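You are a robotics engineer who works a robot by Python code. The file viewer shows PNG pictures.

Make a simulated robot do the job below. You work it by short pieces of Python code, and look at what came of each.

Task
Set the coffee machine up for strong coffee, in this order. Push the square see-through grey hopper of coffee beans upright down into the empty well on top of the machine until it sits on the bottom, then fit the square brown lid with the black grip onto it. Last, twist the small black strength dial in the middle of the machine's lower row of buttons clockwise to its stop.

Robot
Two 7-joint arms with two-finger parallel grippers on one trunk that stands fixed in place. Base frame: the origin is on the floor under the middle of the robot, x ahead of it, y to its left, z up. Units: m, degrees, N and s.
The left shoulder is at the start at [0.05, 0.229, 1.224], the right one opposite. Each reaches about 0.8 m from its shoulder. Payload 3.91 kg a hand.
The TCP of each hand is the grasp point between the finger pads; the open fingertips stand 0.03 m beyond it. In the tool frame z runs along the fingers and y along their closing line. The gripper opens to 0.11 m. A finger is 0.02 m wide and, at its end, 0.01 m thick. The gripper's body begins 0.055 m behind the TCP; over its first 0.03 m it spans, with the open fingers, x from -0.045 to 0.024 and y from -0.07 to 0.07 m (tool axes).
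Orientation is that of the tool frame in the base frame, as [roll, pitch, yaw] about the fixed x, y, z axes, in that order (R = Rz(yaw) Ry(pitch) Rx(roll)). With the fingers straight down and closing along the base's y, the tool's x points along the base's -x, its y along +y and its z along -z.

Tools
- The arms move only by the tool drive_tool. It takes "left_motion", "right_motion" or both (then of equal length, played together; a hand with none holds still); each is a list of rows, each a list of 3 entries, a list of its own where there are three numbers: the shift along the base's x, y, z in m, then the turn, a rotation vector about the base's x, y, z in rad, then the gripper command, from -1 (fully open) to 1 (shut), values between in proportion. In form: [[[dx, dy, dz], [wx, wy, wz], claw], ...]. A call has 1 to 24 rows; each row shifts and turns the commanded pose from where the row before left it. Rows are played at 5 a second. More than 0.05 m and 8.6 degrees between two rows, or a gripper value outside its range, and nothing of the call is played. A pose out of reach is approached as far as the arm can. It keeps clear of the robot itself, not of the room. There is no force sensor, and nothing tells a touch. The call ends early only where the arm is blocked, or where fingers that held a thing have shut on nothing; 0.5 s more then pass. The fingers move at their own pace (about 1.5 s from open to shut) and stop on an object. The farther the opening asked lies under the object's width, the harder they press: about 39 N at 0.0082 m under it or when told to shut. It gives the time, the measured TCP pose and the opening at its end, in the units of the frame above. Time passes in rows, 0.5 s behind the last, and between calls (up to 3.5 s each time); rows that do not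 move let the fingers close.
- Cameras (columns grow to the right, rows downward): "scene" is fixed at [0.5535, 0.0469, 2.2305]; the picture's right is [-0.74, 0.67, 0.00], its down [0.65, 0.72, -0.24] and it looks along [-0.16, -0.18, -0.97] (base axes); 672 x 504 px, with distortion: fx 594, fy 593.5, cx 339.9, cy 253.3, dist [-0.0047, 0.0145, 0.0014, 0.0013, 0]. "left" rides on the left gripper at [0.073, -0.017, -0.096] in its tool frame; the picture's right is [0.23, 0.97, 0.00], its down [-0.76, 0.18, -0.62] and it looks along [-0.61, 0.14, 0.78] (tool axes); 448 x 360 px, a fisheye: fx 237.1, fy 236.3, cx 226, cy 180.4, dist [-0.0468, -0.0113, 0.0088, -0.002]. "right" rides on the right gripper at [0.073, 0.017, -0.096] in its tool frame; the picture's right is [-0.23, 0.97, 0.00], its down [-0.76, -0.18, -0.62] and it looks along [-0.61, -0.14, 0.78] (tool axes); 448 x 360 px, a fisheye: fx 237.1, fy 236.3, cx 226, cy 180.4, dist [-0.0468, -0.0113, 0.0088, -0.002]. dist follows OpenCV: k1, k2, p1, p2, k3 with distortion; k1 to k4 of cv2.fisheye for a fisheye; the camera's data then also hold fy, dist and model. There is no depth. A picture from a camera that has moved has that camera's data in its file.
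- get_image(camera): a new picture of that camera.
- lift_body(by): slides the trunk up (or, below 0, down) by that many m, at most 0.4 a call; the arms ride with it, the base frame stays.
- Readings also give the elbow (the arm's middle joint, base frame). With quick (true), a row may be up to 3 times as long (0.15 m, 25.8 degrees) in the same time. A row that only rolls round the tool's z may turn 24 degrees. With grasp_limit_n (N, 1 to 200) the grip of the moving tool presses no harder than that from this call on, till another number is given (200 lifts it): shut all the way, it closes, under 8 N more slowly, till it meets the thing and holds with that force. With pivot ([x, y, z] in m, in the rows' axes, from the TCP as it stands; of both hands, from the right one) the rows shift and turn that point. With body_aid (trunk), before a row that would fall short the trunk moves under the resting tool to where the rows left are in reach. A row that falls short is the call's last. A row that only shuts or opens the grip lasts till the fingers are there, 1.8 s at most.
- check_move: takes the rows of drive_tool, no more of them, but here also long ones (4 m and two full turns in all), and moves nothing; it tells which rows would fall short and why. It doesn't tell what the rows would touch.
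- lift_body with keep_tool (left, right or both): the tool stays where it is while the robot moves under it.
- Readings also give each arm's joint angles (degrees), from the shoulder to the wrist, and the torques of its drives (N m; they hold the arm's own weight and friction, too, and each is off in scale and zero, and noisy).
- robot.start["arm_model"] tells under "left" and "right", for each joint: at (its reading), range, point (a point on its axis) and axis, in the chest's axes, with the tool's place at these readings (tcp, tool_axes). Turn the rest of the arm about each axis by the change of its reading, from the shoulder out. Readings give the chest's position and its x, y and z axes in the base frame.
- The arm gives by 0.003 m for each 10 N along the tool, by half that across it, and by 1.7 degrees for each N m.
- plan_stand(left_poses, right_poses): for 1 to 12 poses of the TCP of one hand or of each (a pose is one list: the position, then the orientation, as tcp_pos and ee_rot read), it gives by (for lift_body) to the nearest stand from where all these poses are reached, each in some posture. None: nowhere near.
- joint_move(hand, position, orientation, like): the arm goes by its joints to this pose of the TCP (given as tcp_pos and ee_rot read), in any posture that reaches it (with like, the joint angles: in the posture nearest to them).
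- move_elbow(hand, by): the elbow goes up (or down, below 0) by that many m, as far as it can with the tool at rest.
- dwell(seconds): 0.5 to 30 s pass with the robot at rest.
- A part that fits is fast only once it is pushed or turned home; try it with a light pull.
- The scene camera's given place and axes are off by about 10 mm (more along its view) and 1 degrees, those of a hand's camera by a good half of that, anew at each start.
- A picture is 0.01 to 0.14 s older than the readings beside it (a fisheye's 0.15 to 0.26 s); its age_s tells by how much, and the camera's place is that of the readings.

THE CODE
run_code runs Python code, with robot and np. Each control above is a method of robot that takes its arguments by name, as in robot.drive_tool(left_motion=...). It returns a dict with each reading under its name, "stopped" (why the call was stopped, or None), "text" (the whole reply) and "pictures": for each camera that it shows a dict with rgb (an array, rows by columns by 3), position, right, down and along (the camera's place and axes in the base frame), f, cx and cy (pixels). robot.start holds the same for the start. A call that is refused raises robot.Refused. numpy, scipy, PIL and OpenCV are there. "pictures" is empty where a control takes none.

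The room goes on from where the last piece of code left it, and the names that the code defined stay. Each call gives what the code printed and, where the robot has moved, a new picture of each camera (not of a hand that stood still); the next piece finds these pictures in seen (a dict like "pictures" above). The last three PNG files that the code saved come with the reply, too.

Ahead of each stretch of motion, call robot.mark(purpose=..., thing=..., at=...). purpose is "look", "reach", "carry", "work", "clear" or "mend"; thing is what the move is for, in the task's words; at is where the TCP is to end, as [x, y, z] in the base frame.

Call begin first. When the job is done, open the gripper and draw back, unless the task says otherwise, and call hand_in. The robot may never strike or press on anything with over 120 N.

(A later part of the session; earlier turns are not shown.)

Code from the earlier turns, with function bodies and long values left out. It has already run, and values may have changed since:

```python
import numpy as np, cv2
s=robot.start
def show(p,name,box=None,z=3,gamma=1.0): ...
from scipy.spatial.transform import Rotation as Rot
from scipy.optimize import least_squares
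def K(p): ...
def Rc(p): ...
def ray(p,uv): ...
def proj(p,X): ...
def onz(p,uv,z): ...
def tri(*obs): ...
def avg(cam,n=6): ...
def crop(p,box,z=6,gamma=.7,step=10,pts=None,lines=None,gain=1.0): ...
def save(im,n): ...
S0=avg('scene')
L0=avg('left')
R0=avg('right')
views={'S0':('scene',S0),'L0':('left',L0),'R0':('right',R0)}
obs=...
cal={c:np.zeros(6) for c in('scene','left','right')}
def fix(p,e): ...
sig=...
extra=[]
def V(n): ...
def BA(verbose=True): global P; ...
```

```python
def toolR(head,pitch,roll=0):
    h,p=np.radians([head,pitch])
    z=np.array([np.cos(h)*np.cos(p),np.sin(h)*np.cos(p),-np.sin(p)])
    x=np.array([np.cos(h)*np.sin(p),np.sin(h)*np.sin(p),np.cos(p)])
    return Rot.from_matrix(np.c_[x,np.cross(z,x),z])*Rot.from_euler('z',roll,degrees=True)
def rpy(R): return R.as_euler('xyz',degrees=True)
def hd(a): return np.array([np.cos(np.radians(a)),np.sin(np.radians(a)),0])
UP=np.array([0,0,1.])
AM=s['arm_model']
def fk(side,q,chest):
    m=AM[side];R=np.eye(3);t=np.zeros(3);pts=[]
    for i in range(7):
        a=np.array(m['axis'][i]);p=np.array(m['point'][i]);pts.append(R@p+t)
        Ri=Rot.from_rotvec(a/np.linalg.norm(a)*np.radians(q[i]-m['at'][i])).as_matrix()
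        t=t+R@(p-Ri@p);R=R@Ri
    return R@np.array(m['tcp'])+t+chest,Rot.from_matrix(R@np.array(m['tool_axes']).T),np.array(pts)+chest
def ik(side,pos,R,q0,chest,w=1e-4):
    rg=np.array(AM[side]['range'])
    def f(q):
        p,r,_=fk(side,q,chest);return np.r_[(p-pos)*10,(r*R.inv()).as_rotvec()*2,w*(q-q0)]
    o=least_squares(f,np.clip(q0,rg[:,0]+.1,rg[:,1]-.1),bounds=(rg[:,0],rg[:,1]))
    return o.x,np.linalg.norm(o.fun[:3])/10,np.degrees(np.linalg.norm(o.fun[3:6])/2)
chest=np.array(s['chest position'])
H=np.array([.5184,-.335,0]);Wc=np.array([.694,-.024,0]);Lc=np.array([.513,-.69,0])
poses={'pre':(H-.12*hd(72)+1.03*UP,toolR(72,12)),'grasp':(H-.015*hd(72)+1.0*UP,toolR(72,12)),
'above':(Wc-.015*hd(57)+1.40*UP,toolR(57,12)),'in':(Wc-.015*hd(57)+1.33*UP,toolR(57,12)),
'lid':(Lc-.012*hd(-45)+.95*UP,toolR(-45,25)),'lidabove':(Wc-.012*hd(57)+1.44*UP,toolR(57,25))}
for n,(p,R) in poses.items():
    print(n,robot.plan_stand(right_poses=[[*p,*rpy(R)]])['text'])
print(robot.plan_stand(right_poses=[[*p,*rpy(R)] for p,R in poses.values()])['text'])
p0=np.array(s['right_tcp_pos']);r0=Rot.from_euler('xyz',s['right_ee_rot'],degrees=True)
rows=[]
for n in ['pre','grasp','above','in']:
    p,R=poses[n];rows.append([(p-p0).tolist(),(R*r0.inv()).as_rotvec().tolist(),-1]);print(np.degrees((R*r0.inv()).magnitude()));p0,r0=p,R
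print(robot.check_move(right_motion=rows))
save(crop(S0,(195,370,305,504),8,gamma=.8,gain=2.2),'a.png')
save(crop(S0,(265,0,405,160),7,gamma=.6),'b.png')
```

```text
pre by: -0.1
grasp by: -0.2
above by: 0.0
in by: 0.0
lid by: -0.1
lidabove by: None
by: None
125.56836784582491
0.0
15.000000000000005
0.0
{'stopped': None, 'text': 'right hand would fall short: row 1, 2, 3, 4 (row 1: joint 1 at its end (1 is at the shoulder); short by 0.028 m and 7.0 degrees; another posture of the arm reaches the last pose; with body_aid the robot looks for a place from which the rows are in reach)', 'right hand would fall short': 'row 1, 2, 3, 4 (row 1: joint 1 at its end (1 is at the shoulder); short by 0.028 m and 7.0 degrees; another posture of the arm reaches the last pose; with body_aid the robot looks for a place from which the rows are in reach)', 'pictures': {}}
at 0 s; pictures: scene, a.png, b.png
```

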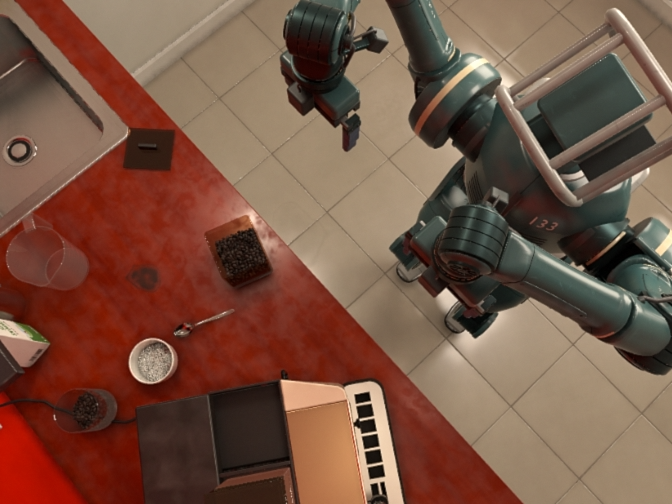

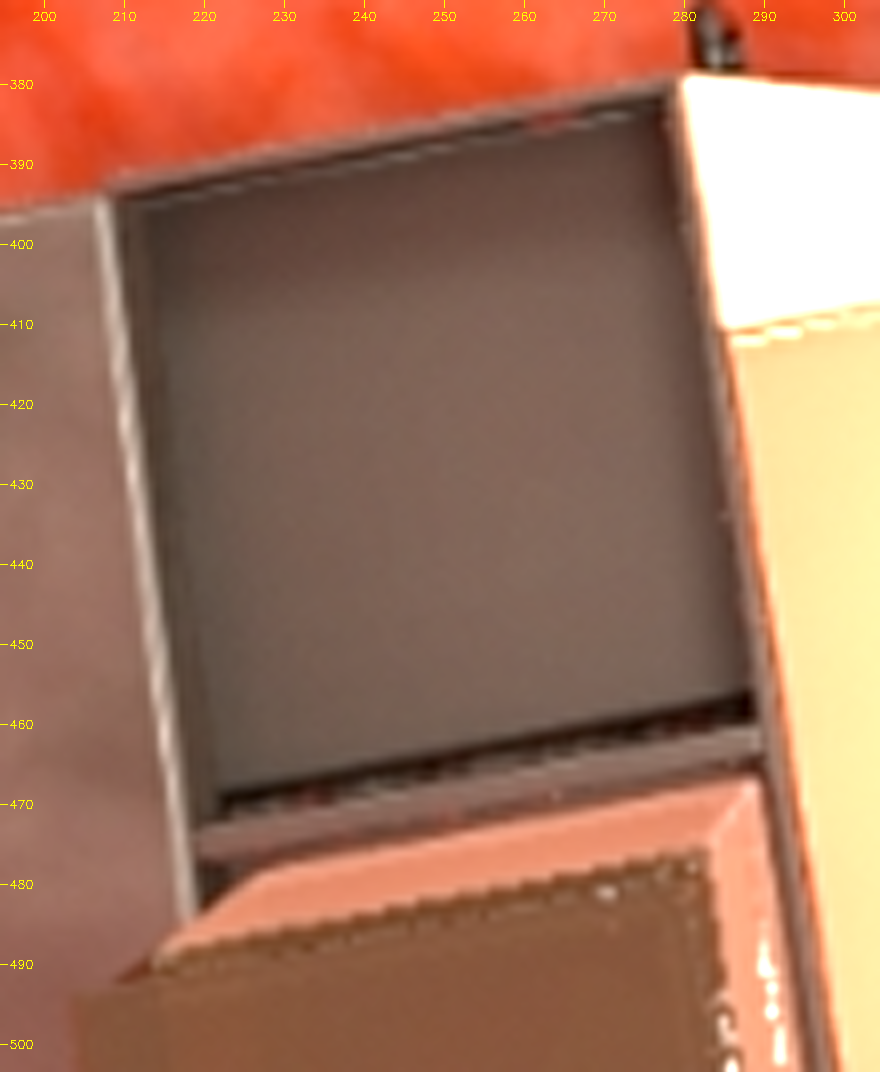

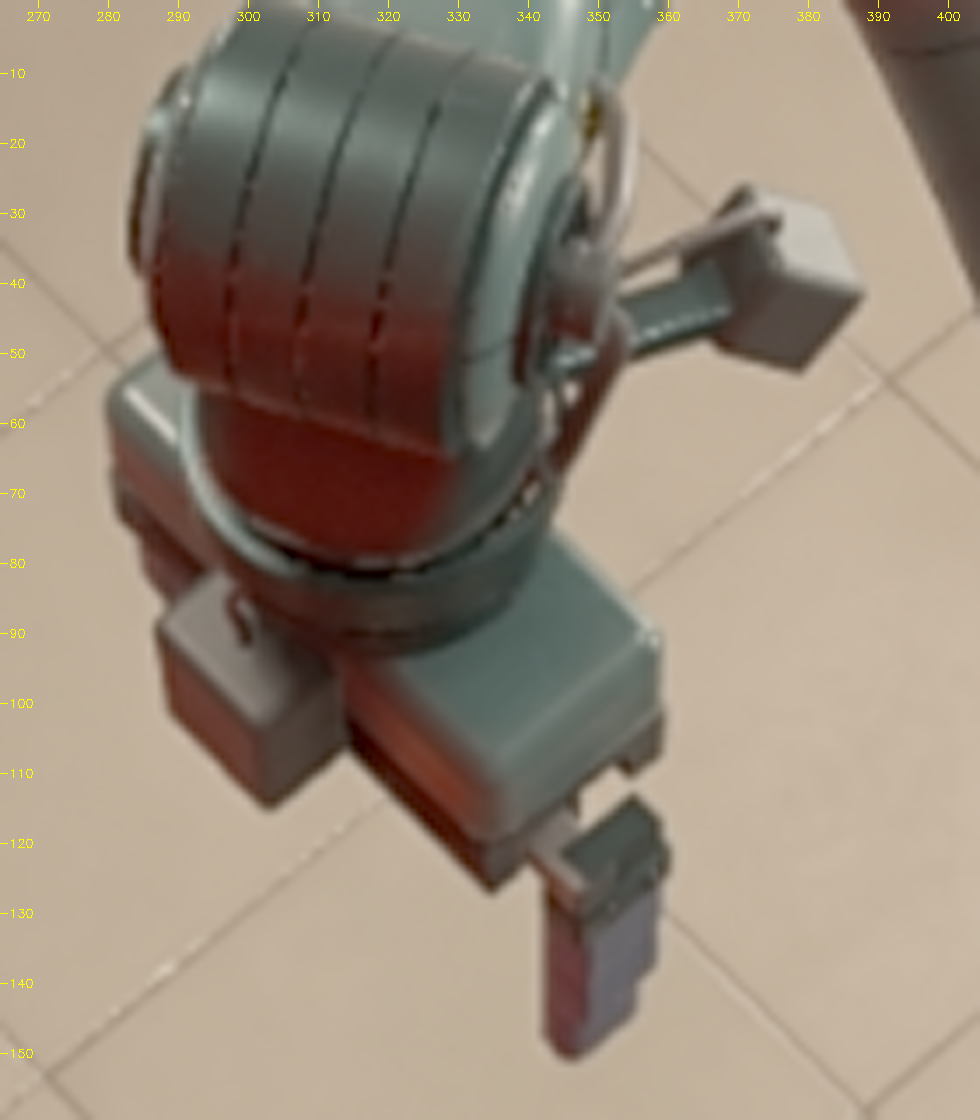

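```python
qs=np.array(s['right_joint angles'])
def sweep(side,p,R,dz,seeds):
    out=[]
    for q0 in seeds:
        q,e,a=ik(side,p,R,np.array(q0,float),chest+dz*UP)
        pts=fk(side,q,chest+dz*UP)[2]
        out.append(q);print('  dz',dz,np.round(q),'err %.4f %.1f'%(e,a),'elbow',pts[3],'wrist',pts[5],'d %.3f'%np.linalg.norm(pts[5]-pts[1]))
    return out
for n,(p,R) in poses.items():
    print(n)
    for dz in (0,.055):
        sweep('right',p,R,dz,[[20,40,0,70,0,60,0],[20,70,0,70,-30,60,0],[60,20,0,70,-60,60,0]])
print(np.linalg.norm(np.diff(np.array(AM['right']['point']),axis=0),axis=1))
```

```text
pre
  dz 0 [ 33.  57. -15.  50. -47.  97. -93.] err 0.0000 0.0 elbow [ 0.1596 -0.4839  1.0897] wrist [ 0.4239 -0.6259  1.0695] d 0.569
  dz 0 [ 32.  55. -10.  50. -51.  98. -92.] err 0.0000 0.0 elbow [ 0.1617 -0.4792  1.0829] wrist [ 0.4239 -0.6259  1.0695] d 0.569
  dz 0 [ 32.  47.   6.  50. -67. 105. -88.] err 0.0000 0.0 elbow [ 0.1752 -0.4572  1.059 ] wrist [ 0.4239 -0.6259  1.0696] d 0.569
  dz 0.055 [  35.   53.  -20.   40.  -48.   98. -102.] err 0.0000 0.0 elbow [ 0.1745 -0.4706  1.1336] wrist [ 0.4239 -0.6259  1.0695] d 0.586
  dz 0.055 [  34.   51.  -14.   40.  -53.  100. -101.] err 0.0000 0.0 elbow [ 0.176  -0.4656  1.1269] wrist [ 0.4239 -0.6259  1.0695] d 0.586
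  dz 0.055 [ 33.  46.   1.  40. -68. 105. -98.] err 0.0000 0.0 elbow [ 0.1836 -0.4498  1.1106] wrist [ 0.4239 -0.6259  1.0695] d 0.586
grasp
  dz 0 [ 28.  50. -17.  64. -51.  82. -89.] err 0.0000 0.0 elbow [ 0.1633 -0.4604  1.0549] wrist [ 0.4564 -0.526   1.0395] d 0.538
  dz 0 [ 28.  48. -13.  64. -54.  83. -88.] err 0.0000 0.0 elbow [ 0.1643 -0.4549  1.0483] wrist [ 0.4564 -0.526   1.0396] d 0.538
  dz 0 [ 27.  39.   3.  64. -69.  92. -83.] err 0.0000 0.0 elbow [ 0.1751 -0.4217  1.0186] wrist [ 0.4564 -0.526   1.0396] d 0.538
  dz 0.055 [ 29.  46. -20.  55. -51.  83. -98.] err 0.0000 0.0 elbow [ 0.1724 -0.4463  1.0979] wrist [ 0.4564 -0.526   1.0395] d 0.560
  dz 0.055 [ 28.  44. -16.  55. -55.  85. -96.] err 0.0000 0.0 elbow [ 0.1729 -0.4399  1.0909] wrist [ 0.4564 -0.526   1.0395] d 0.560
  dz 0.055 [ 27.  37.   0.  55. -70.  92. -93.] err 0.0000 0.0 elbow [ 0.1792 -0.413   1.0682] wrist [ 0.4564 -0.526   1.0395] d 0.560
above
  dz 0 [ 98.  14. -52.  46. -77.  54. -32.] err 0.0000 0.0 elbow [ 0.3485 -0.2894  1.2805] wrist [ 0.5846 -0.1925  1.4396] d 0.578
  dz 0 [ 96.  13. -44.  46. -84.  57. -31.] err 0.0000 0.0 elbow [ 0.3517 -0.2809  1.2711] wrist [ 0.5846 -0.1925  1.4396] d 0.578
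  dz 0 [ 93.   9. -32.  46. -96.  62. -31.] err 0.0000 0.0 elbow [ 0.3559 -0.2642  1.2581] wrist [ 0.5846 -0.1925  1.4396] d 0.578
  dz 0.055 [ 90.  18. -50.  55. -81.  51. -30.] err 0.0000 0.0 elbow [ 0.3493 -0.3065  1.291 ] wrist [ 0.5847 -0.1925  1.4396] d 0.560
  dz 0.055 [ 87.  16. -44.  55. -86.  54. -30.] err 0.0000 0.0 elbow [ 0.3517 -0.2976  1.2811] wrist [ 0.5846 -0.1925  1.4396] d 0.560
  dz 0.055 [ 84.  11. -32.  55. -97.  59. -30.] err 0.0000 0.0 elbow [ 0.3552 -0.278   1.265 ] wrist [ 0.5846 -0.1925  1.4396] d 0.560
in
  dz 0 [ 87.  18. -50.  57. -81.  50. -30.] err 0.0000 0.0 elbow [ 0.3486 -0.3098  1.2248] wrist [ 0.5847 -0.1925  1.3696] d 0.556
  dz 0 [ 85.  16. -44.  57. -87.  53. -30.] err 0.0000 0.0 elbow [ 0.3507 -0.3009  1.2148] wrist [ 0.5846 -0.1925  1.3696] d 0.556
  dz 0 [ 82.  12. -32.  57. -97.  58. -30.] err 0.0000 0.0 elbow [ 0.3539 -0.2807  1.1981] wrist [ 0.5846 -0.1925  1.3696] d 0.556
  dz 0.055 [ 80.  20. -49.  62. -83.  46. -32.] err 0.0000 0.0 elbow [ 0.3435 -0.3185  1.2415] wrist [ 0.5847 -0.1925  1.3696] d 0.544
  dz 0.055 [ 78.  18. -43.  62. -88.  49. -32.] err 0.0000 0.0 elbow [ 0.3446 -0.3097  1.2315] wrist [ 0.5847 -0.1925  1.3696] d 0.544
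  dz 0.055 [ 74.  13. -32.  62. -98.  55. -32.] err 0.0000 0.0 elbow [ 0.3462 -0.288   1.2132] wrist [ 0.5847 -0.1925  1.3696] d 0.544
lid
  dz 0 [ 22.  72. -39.  75.   4. -38. -90.] err 0.0000 0.0 elbow [ 0.1031 -0.519   1.1332] wrist [ 0.3827 -0.5598  1.0303] d 0.510
  dz 0 [ 24.  73. -42.  75.   4. -38. -89.] err 0.0000 0.0 elbow [ 0.1043 -0.5199  1.1367] wrist [ 0.3827 -0.5598  1.0303] d 0.510
  dz 0 [  51.   77.  -75.   73. -164.   36.   92.] err 0.0050 4.8 elbow [ 0.1205 -0.5253  1.1738] wrist [ 0.3906 -0.5668  1.0484] d 0.513
  dz 0.055 [ 22.  66. -41.  66.  -5. -34. -84.] err 0.0000 0.0 elbow [ 0.1154 -0.5042  1.1563] wrist [ 0.3827 -0.5598  1.0303] d 0.533
  dz 0.055 [ 23.  66. -44.  66.  -5. -34. -82.] err 0.0000 0.0 elbow [ 0.117  -0.5056  1.1604] wrist [ 0.3827 -0.5598  1.0303] d 0.533
  dz 0.055 [  59.    7.  101.   65. -164.   32.  -91.] err 0.0040 3.9 elbow [ 0.308  -0.2824  1.1181] wrist [ 0.3791 -0.5557  1.0146] d 0.536
lidabove
  dz 0 [117.  -1. -66.   8. -65.  70. -43.] err 0.0054 1.4 elbow [ 0.3217 -0.2025  1.3726] wrist [ 0.5855 -0.1782  1.5149] d 0.611
  dz 0 [116.  -2. -51.   8. -79.  71. -42.] err 0.0054 1.4 elbow [ 0.3217 -0.2025  1.3726] wrist [ 0.5855 -0.1782  1.5149] d 0.611
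  dz 0 [115.  -2. -38.   8. -93.  72. -42.] err 0.0054 1.4 elbow [ 0.3217 -0.2025  1.3726] wrist [ 0.5855 -0.1782  1.5149] d 0.611
  dz 0.055 [106.   9. -59.  32. -76.  65. -33.] err 0.0000 0.0 elbow [ 0.344  -0.2588  1.3733] wrist [ 0.5937 -0.1785  1.5203] d 0.597
  dz 0.055 [103.   7. -49.  32. -85.  68. -33.] err 0.0000 0.0 elbow [ 0.347  -0.2525  1.3651] wrist [ 0.5937 -0.1785  1.5203] d 0.597
  dz 0.055 [101.   5. -37.  32. -97.  71. -33.] err 0.0000 0.0 elbow [ 0.3502 -0.2421  1.3558] wrist [ 0.5937 -0.1785  1.5204] d 0.597
[0.0644 0.093  0.2179 0.0981 0.2041 0.055 ]
at 0 s; pictures: none, as the robot has not moved
```

```python
qg=np.array([35,60,-22,50,-41,95,-95.])
p,R=H-.125*hd(72)+1.02*UP,toolR(72,10)
qg,e,a=ik('right',p,R,qg,chest);print(qg,e,a)
for t in np.linspace(0,1,11):
    pp,rr,pts=fk('right',qs+(qg-qs)*t,chest);print(round(t,1),pp,rr.as_matrix()[:,2],pts[3],pts[5])
print('jug',onz(V('S0'),[(65,265)],.913),onz(V('S0'),[(36,257),(30,218)],1.08))
print('counter edge',onz(V('S0'),[(130,75),(290,245),(500,490)],.913))
print('spoon',onz(V('S0'),[(233,311),(180,331)],.92),'bowl',onz(V('S0'),[(153,361)],.96))
```

```text
[ 35.0035  57.8065 -22.4347  46.3495 -41.042   96.8114 -97.6196] 3.370921076223741e-07 9.990313782248949e-05
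0.0 [ 0.3083 -0.2775  1.4368] [-0.0004 -0.0008 -1.    ] [ 0.0732 -0.3986  1.4838] [ 0.3083 -0.2773  1.6268]
0.1 [ 0.3145 -0.3382  1.438 ] [ 0.0812  0.1831 -0.9797] [ 0.0587 -0.4367  1.455 ] [ 0.2991 -0.3729  1.6241]
0.2 [ 0.3197 -0.398   1.4253] [ 0.1636  0.3478 -0.9232] [ 0.0484 -0.4699  1.4199] [ 0.2886 -0.464   1.6007]
0.3 [ 0.3258 -0.4529  1.3986] [ 0.2391  0.489  -0.8389] [ 0.0431 -0.4971  1.3798] [ 0.2804 -0.5458  1.558 ]
0.4 [ 0.335  -0.4991  1.3589] [ 0.302   0.6051 -0.7366] [ 0.0437 -0.5177  1.3362] [ 0.2776 -0.614   1.4989]
0.5 [ 0.3485 -0.5329  1.3084] [ 0.3488  0.6976 -0.6258] [ 0.0504 -0.5312  1.2907] [ 0.2823 -0.6654  1.4273]
0.6 [ 0.3673 -0.5515  1.2503] [ 0.3775  0.7697 -0.5149] [ 0.0631 -0.5371  1.2453] [ 0.2956 -0.6977  1.3482]
0.7 [ 0.3912 -0.5531  1.1886] [ 0.3873  0.8256 -0.4103] [ 0.0816 -0.5354  1.2015] [ 0.3177 -0.71    1.2666]
0.8 [ 0.4193 -0.5369  1.1273] [ 0.3782  0.8698 -0.3169] [ 0.1051 -0.5261  1.1611] [ 0.3475 -0.7021  1.1875]
0.9 [ 0.4496 -0.5033  1.0701] [ 0.3504  0.906  -0.2374] [ 0.1325 -0.5093  1.1254] [ 0.383  -0.6754  1.1152]
1.0 [ 0.4798 -0.4539  1.02  ] [ 0.3043  0.9366 -0.1736] [ 0.1627 -0.4857  1.0957] [ 0.422  -0.6318  1.053 ]
jug [ 0.828  -0.6001  0.913 ] [[ 0.8265 -0.5706  1.08  ]
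 [ 0.7882 -0.6453  1.08  ]]
counter edge [[ 0.4262 -0.8815  0.913 ]
 [ 0.4205 -0.2901  0.913 ]
 [ 0.4449  0.3944  0.913 ]]
spoon [[ 0.6133 -0.2602  0.92  ]
 [ 0.7275 -0.3049  0.92  ]] bowl [ 0.8036 -0.2835  0.96  ]
at 0 s; pictures: none, as the robot has not moved
```

```python
robot.mark(purpose='reach',thing='hopper of coffee beans',at=(H-.012*hd(72)+1.0*UP).tolist())
r=robot.joint_move(hand='right',position=p.tolist(),orientation=rpy(R).tolist(),like=qg.tolist())
print(r['text'])
cmd={'right':(p,R),'left':(np.array(s['left_tcp_pos']),Rot.from_euler('xyz',s['left_ee_rot'],degrees=True))}
R1=avg('right');S1=avg('scene');L1=avg('left');r1=r
save(crop(R1,(0,0,448,300),3,step=20),'a.png')
```

```text
clock: 3.4
left_tcp_pos: [0.3514, 0.0172, 1.4354]
left_ee_rot: [180.0, 0.0, 180.0]
left_grip_width: 0.1104
left_joint angles: [147.1, 6.9, -97.6, 61.4, -37.5, 115.1, -117.1]
left_joint torques: [10.86, 3.68, 3.64, -3.7, 0.01, 0.09, 0.01]
left_elbow: [0.2189, 0.2468, 1.4828]
right_tcp_pos: [0.4797, -0.4538, 1.0187]
right_ee_rot: [179.9, -80.0, 72.1]
right_grip_width: 0.1099
right_joint angles: [33.9, 57.7, -20.6, 47.7, -41.8, 96.5, -96.8]
right_joint torques: [8.91, 10.37, 4.87, 3.31, 0.9, 0.01, 0.04]
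right_elbow: [0.1602, -0.4868, 1.0911]
trunk travel left (down, up): [-0.444, 0.059]
chest position: [-0.0008, 0.0016, 1.2261]
chest axes: [[1.0, 0.0, -0.0001], [0.0, 1.0, 0.0], [0.0001, 0.0, 1.0]]
at 3 s; pictures: scene, right, a.png
```

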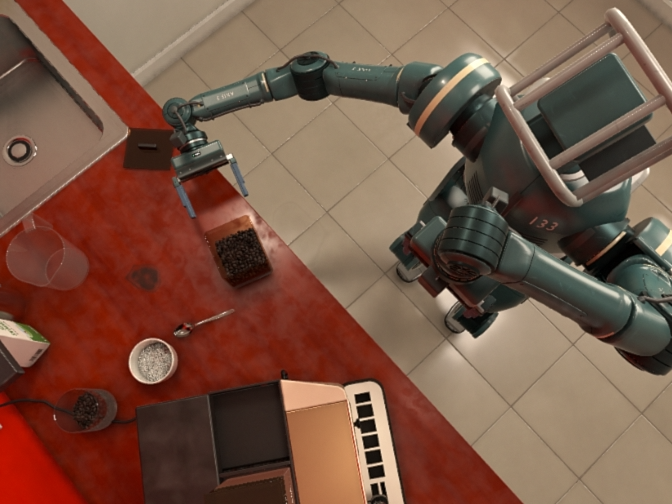

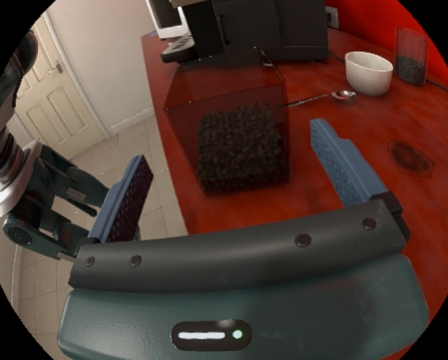

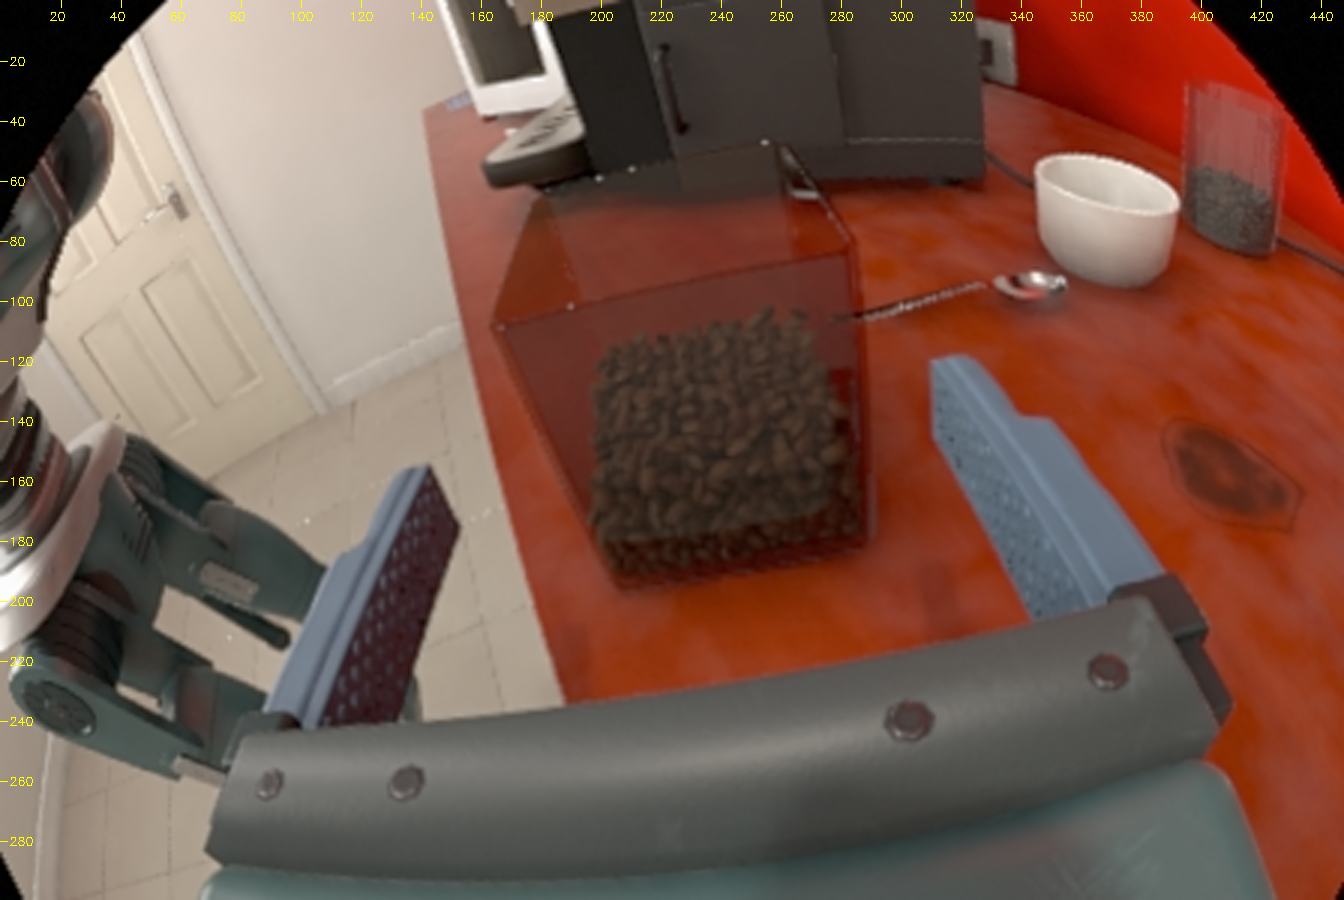

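```python
def pose(r,side): return np.array(r[side+'_tcp_pos']),Rot.from_euler('xyz',r[side+'_ee_rot'],degrees=True)
def tips(r,side):
    p,R=pose(r,side);w=r[side+'_grip_width']/2
    return p+R.apply([[.01,-w,.03],[-.01,-w,.03],[.01,w,.03],[-.01,w,.03]])
views['R1']=('right',R1);views['S1']=('scene',S1);views['L1']=('left',L1)
print(proj(R1,tips(r1,'right')),proj(V('R1'),tips(r1,'right')))
save(crop(R1,(130,35,330,205),6,gamma=.6,gain=1.5,pts=proj(R1,tips(r1,'right'))),'a.png')
save(crop(S1,(160,130,270,230),10,pts=proj(V('S1'),tips(r1,'right'))),'b.png')
save(crop(L1,(10,60,120,150),10,pts=proj(V('L1'),tips(r1,'right'))),'c.png')
```

```text
[[139.5768 154.8835]
 [151.16   178.0864]
 [309.5581 120.0478]
 [310.9426 147.7247]] [[141.6662 152.1351]
 [152.7633 175.0049]
 [307.5494 118.4414]
 [308.9639 145.4577]]
at 3 s; pictures: a.png, b.png, c.png
```

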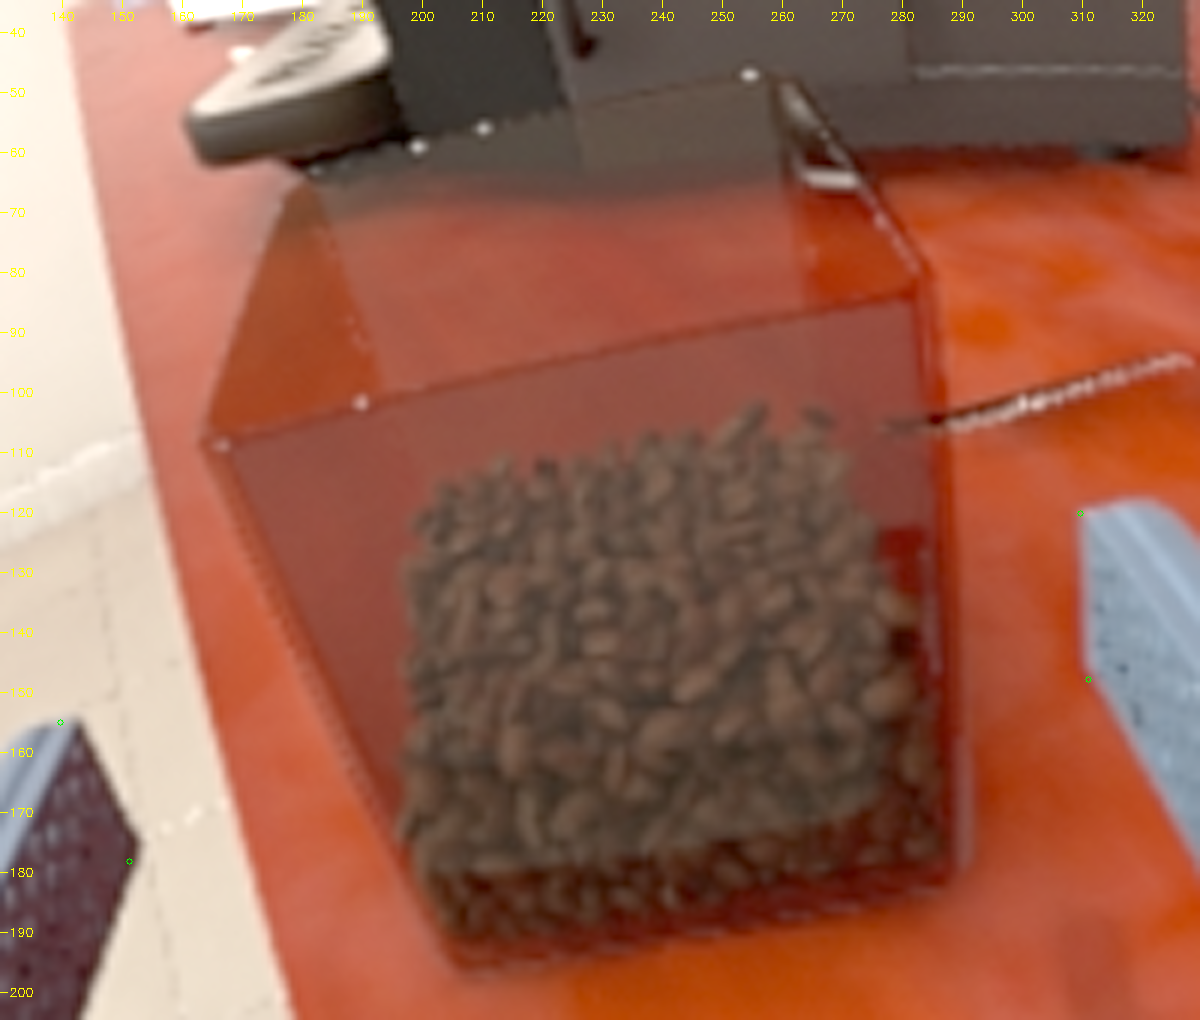

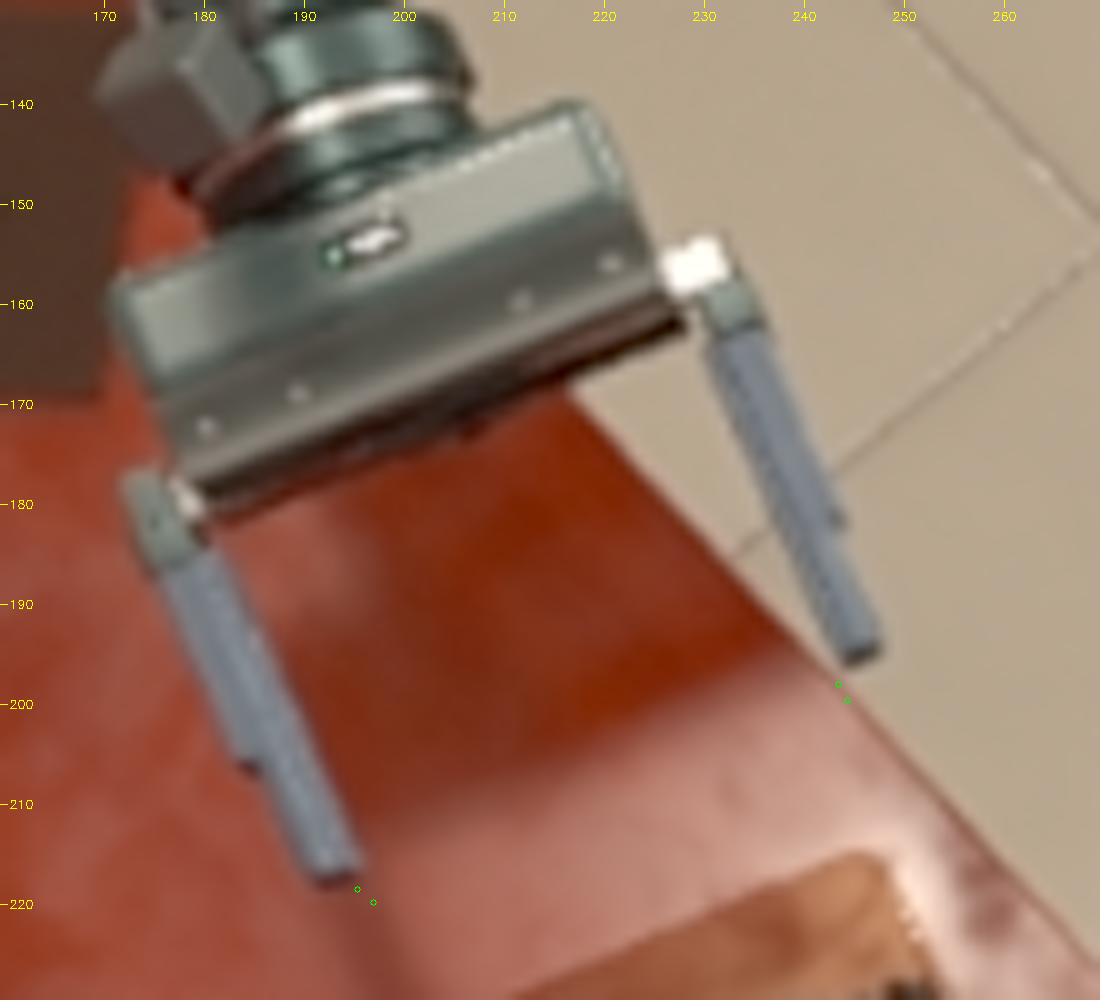

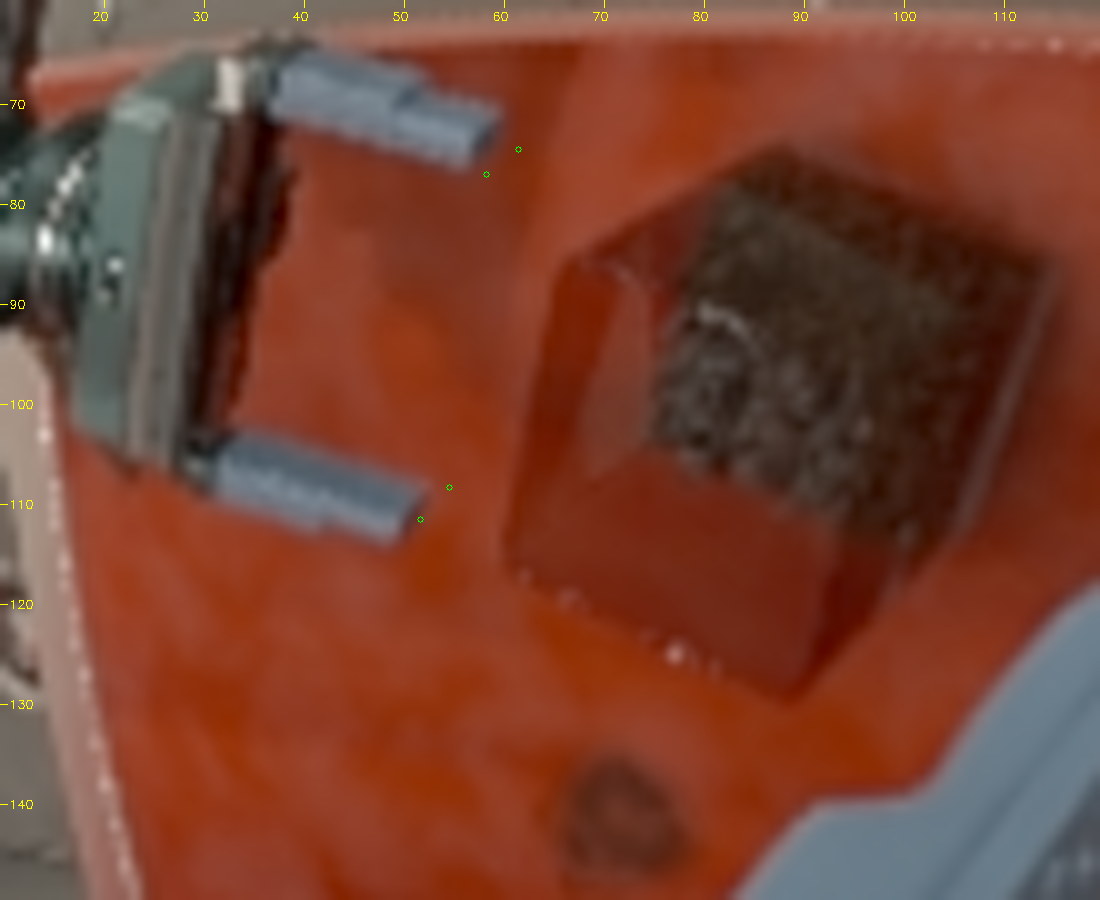

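```python
known=[]
def kres(X,vs,c): return np.concatenate([(proj(vs[v],x)-uv)/sg for v,x,uv,sg in known])
extra[:]=[kres]
T=tips(r1,'right')
for x,uv in zip(T,[(142.7,154.3),(153.5,175.5),(309.5,120),(310.5,145.5)]): known.append(('R1',x,np.array(uv),1.2))
known+= [('S1',T[0],np.array((243.5,195.5)),.6),('S1',T[2],np.array((195,216)),.6),('L1',T[0],np.array((56.5,76.5)),.6),('L1',T[3],np.array((52.5,108.3)),.6)]
obs['h_nr']['R1']=(162.8,109);obs['h_fr']['R1']=(285.7,82);obs['h_fl']['R1']=(260.5,46)
obs['h_nl']={'R1':(180.5,63),'R0':(248,130)}
obs['h_nrb']={'R1':(205,197.5),'R0':(205,110),'L0':(87.5,73.5)}
obs['stain']['R1']=(410,157)
BA()
zt=np.mean([P[k][2] for k in('h_nr','h_fr','h_fl')])
C=np.array([P[k] for k in('h_nr','h_fr','h_fl','h_nl')]);E=np.roll(C,-1,0)-C
print(C.mean(0),np.linalg.norm(E,axis=1),np.degrees(np.arctan2(E[:,1],E[:,0])))
print(onz(V('R1'),[(205,197.5),(292,181)],P['h_nrb'][2]))
```

```text
scene [-0.0062  0.0009  0.0069] [ 0.2766  0.2269 -0.2179] sd [0.0044 0.005  0.0048] [0.2396 0.2085 0.1961]
left [ 0.0032 -0.001   0.002 ] [ 0.1365 -0.2869 -0.0186] sd [0.0021 0.0021 0.0022] [0.2179 0.1786 0.1823]
right [-0.0034  0.0014 -0.0034] [ 0.1297 -0.8334  0.0083] sd [0.0006 0.0006 0.001 ] [0.095  0.0995 0.1906]
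h_fr [ 0.5518 -0.3982  1.0292] sd [0.7 0.9 0.7] {'S0': [0.2, -0.3], 'R0': [0.4, 0.0], 'L0': [-0.1, 0.1], 'R1': [0.1, 0.0]}
h_fl [ 0.5849 -0.2964  1.0289] sd [0.8 0.9 0.8] {'S0': [0.2, 0.1], 'R0': [-0.4, -0.6], 'L0': [0.3, -0.3], 'R1': [0.4, -0.4]}
h_nr [ 0.4593 -0.3683  1.0281] sd [0.6 0.9 0.7] {'S0': [-0.6, 0.7], 'R0': [0.3, 0.8], 'L0': [-0.1, -0.0], 'R1': [-0.4, 0.3]}
h_nlb [ 0.4923 -0.2651  0.9136] sd [1.2 1.3 3.3] {'S0': [-0.1, -0.0], 'R0': [0.1, 0.0], 'L0': [0.0, -0.2]}
stain [ 0.7165 -0.4484  0.91  ] sd [1.5 0.9 1.5] {'S0': [-0.0, 0.0], 'R0': [-0.3, -0.2], 'L0': [-0.1, 0.7], 'R1': [-0.2, 0.1]}
lid_a [ 0.4425 -0.6852  0.9185] sd [1.5 3.1 4.5] {'S0': [-0.0, 0.2], 'R0': [-0.1, -0.3], 'L0': [-0.3, 0.1]}
lid_b [ 0.5135 -0.6119  0.9177] sd [1.5 2.5 4. ] {'S0': [-0.1, -0.3], 'R0': [0.4, 0.2], 'L0': [0.2, -0.3]}
lid_c [ 0.5932 -0.6903  0.9182] sd [1.7 3.4 4.9] {'S0': [0.0, -0.1], 'L0': [0.3, 0.2]}
lid_d [ 0.5204 -0.7653  0.9177] sd [1.8 3.3 4.4] {'S0': [0.1, 0.0], 'R0': [-0.2, 0.1], 'L0': [0.2, 0.0]}
plate [0.558  0.0497 1.2809] sd [2.  1.7 1.8] {'S0': [-0.1, -0.0], 'L0': [0.1, -0.1], 'R0': [0.1, 0.1]}
slot1a [0.5125 0.0711 0.9771] sd [1.8 2.  3.6] {'S0': [0.0, -0.1], 'L0': [0.2, 0.1], 'R0': [-0.2, 0.1]}
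slot1b [0.538  0.0559 0.9742] sd [1.9 1.9 3.7] {'S0': [0.7, 0.1], 'L0': [-0.3, 0.1], 'R0': [-0.5, 0.3]}
slot6a [0.6011 0.2119 0.9721] sd [2.5 2.8 4. ] {'S0': [-0.3, 0.0], 'L0': [0.1, -0.2], 'R0': [0.4, -0.1]}
slot6b [0.6258 0.1961 0.9751] sd [2.6 2.7 3.9] {'S0': [0.3, 0.1], 'L0': [-0.4, 0.2], 'R0': [-0.2, -0.1]}
disp_a [0.5575 0.0555 1.2051] sd [2.9 2.1 3. ] {'L0': [-0.1, 0.2], 'R0': [-0.0, -0.2]}
disp_c [0.6005 0.1262 1.2414] sd [3.8 3.  3.3] {'L0': [-0.0, 0.0], 'R0': [-0.0, -0.0]}
panel_c [0.5535 0.0463 1.0875] sd [2.9 2.1 4. ] {'L0': [0.1, -0.2], 'R0': [-0.0, 0.2]}
dial [0.5716 0.094  1.1302] sd [2.  1.9 2.6] {'S0': [-0.4, -0.1], 'L0': [0.2, 0.1], 'R0': [0.2, -0.3]}
h_nl [ 0.4947 -0.2649  1.0277] sd [0.8 1.4 0.9] {'R1': [-0.2, 0.2], 'R0': [0.1, 0.6]}
h_nrb [ 0.4611 -0.3698  0.9117] sd [0.6 1.1 1.4] {'R1': [0.1, -0.0], 'R0': [0.2, -0.5], 'L0': [-0.4, 0.0]}
[ 0.5227 -0.3319  1.0285] [0.0973 0.1071 0.0956 0.1093] [ -17.9313   72.0244  160.753  -108.8725]
[[ 0.461  -0.3698  0.9117]
 [ 0.5534 -0.3982  0.9117]]
at 3 s; pictures: none, as the robot has not moved
```

```python
from scipy.spatial.transform import Slerp
from scipy.interpolate import PchipInterpolator, CubicSpline
def mkrows(side,wps,n,grip,ease=True,start=None):
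    p0,R0_=start or cmd[side]
    ps=np.array([p0]+[w[0] for w in wps]);Rs=Rot.concatenate([R0_]+[w[1] for w in wps])
    d=[max(np.linalg.norm(ps[i+1]-ps[i])/.05,(Rs[i+1]*Rs[i].inv()).magnitude()/.15,1e-3)*(wps[i][2] if len(wps[i])>2 else 1) for i in range(len(wps))]
    u=np.r_[0,np.cumsum(d)];u/=u[-1]
    v=np.ones(n)
    if ease and n>3:
        k=np.arange(n)+.5;m=max(1.5,n/5);v=np.minimum(1,np.minimum(k,n-k)/m)
    t=np.clip(np.r_[0,np.cumsum(v)/v.sum()],0,1)
    pp=PchipInterpolator(u,ps)(t) if len(wps)>1 else ps[0]+t[:,None]*(ps[1]-ps[0])
    rr=Slerp(u,Rs)(t)
    g=np.broadcast_to(grip,n)
    return [[(pp[i+1]-pp[i]).tolist(),(rr[i+1]*rr[i].inv()).as_rotvec().tolist(),float(g[i])] for i in range(n)]
def rep(r,side):
    p,R=pose(r,side)
    print('t',r['clock'],'stopped',r['stopped'],'pos',p,'err mm',np.round((p-cmd[side][0])*1e3,1),'rot err',np.round(np.degrees((R*cmd[side][1].inv()).as_rotvec()),2),'w',r[side+'_grip_width'])
    print('  q',r[side+'_joint angles'],'tau',r[side+'_joint torques'],'chest z',r['chest position'][2])
def go(side,wps,n,grip,**kw):
    rows=mkrows(side,wps,n,grip)
    r=robot.drive_tool(**{side+'_motion':rows},**kw);cmd[side]=(np.array(wps[-1][0]),wps[-1][1]);rep(r,side);return r
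def gw(w): return 1-2*w/.11
H=np.array([.5232,-.332,0])
pg=H-.010*hd(72)+1.0*UP
robot.mark(purpose='reach',thing='hopper of coffee beans',at=pg.tolist())
wps=[(H-.098*hd(72)+1.015*UP,toolR(72,10),1.5),(pg,toolR(72,10))]
print(robot.check_move(right_motion=mkrows('right',wps,9,-1))['text'])
r=go('right',wps,9,-1);r2=r
R2=avg('right');S2=avg('scene')
save(crop(R2,(0,0,448,300),3,step=20),'a.png');save(crop(S2,(180,180,290,300),8),'b.png')
```

```text
every row is in reach
t 5.6 stopped None pos [ 0.5205 -0.3418  1.    ] err mm [ 0.4 -0.3  0. ] rot err [-0.22 -0.02 -0.19] w 0.1099
  q [30.5, 51.0, -22.8, 63.5, -45.1, 79.0, -91.4] tau [11.02, 8.42, 5.62, 3.25, 0.96, 0.07, 0.02] chest z 1.2261
at 6 s; pictures: scene, right, a.png, b.png
```

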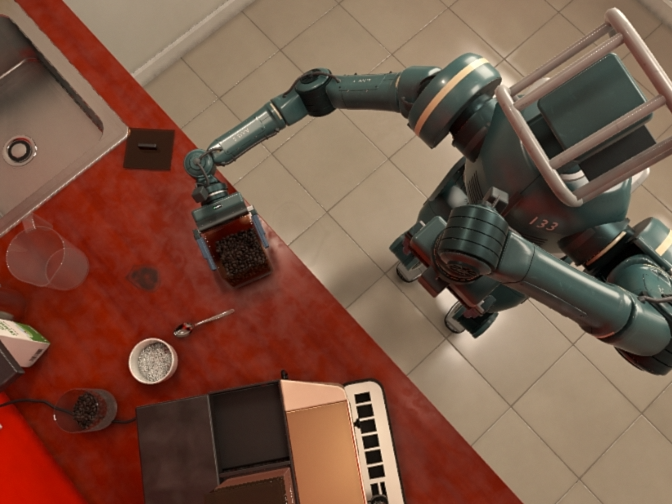

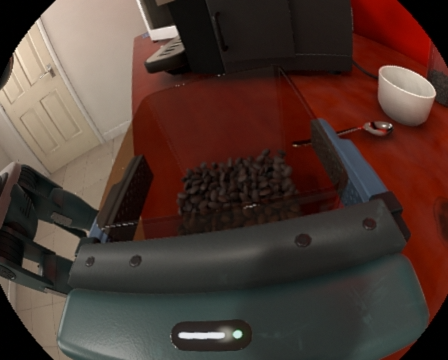

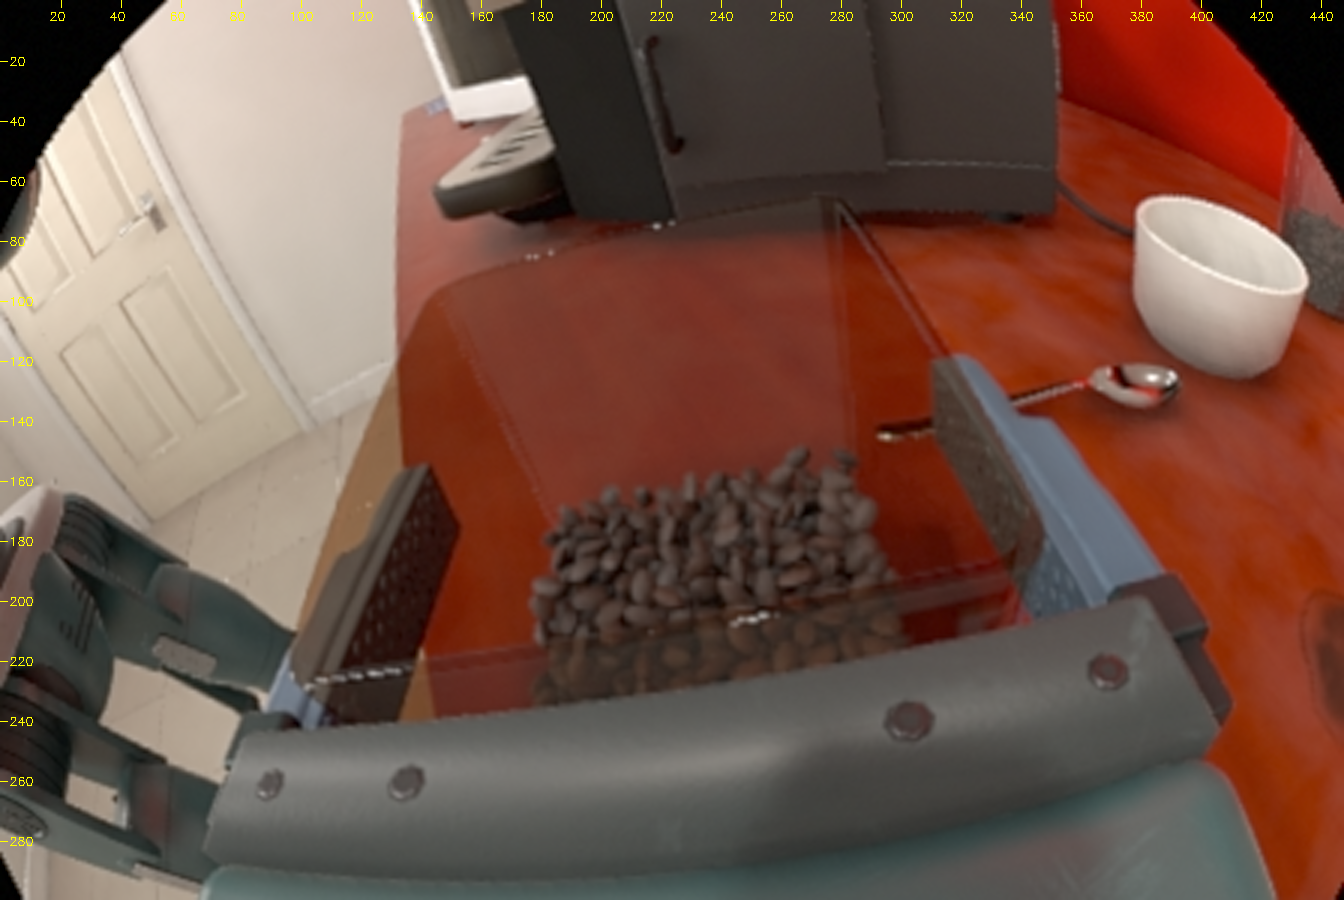

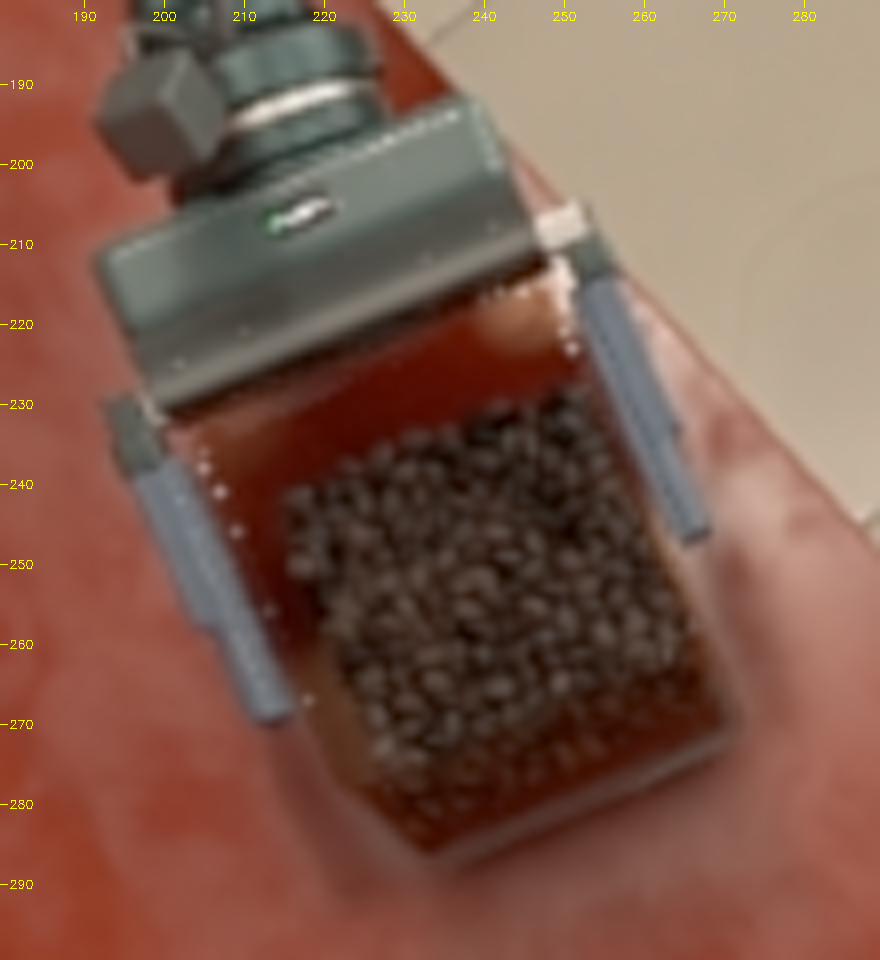

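```python
r=robot.drive_tool(right_motion=[[[0,0,0],[0,0,0],1]]);rep(r,'right');r3=r
R3=avg('right');S3=avg('scene')
views['R2']=('right',R2);views['R3']=('right',R3)
def box(c,a,lx,ly,z0,z1=None):
    u,v=hd(a),hd(a+90);c=np.array([c[0],c[1],0])
    q=[c+i*lx/2*u+j*ly/2*v for i,j in[(-1,-1),(1,-1),(1,1),(-1,1),(-1,-1)]]
    L=[[x+z0*UP for x in q]]
    if z1 is not None: L+=[[x+z1*UP for x in q]]+[[x+z0*UP,x+z1*UP] for x in q[:4]]
    return L
save(crop(V('R2'),(80,50,370,245),5,step=20,gain=1.5,lines=box(H,72,.108,.097,.911,1.0285)),'a.png')
save(crop(V('R3'),(80,50,370,245),5,step=10,gain=1.8),'b.png')
```

```text
t 6.6 stopped None pos [ 0.5207 -0.342   1.0003] err mm [ 0.6 -0.5  0.3] rot err [-0.22 -0.04 -0.19] w 0.1022
  q [30.6, 51.0, -22.8, 63.4, -45.1, 79.0, -91.4] tau [10.35, 8.05, 5.43, 3.61, 0.92, 0.01, 0.02] chest z 1.2261
at 7 s; pictures: scene, right, a.png, b.png
```

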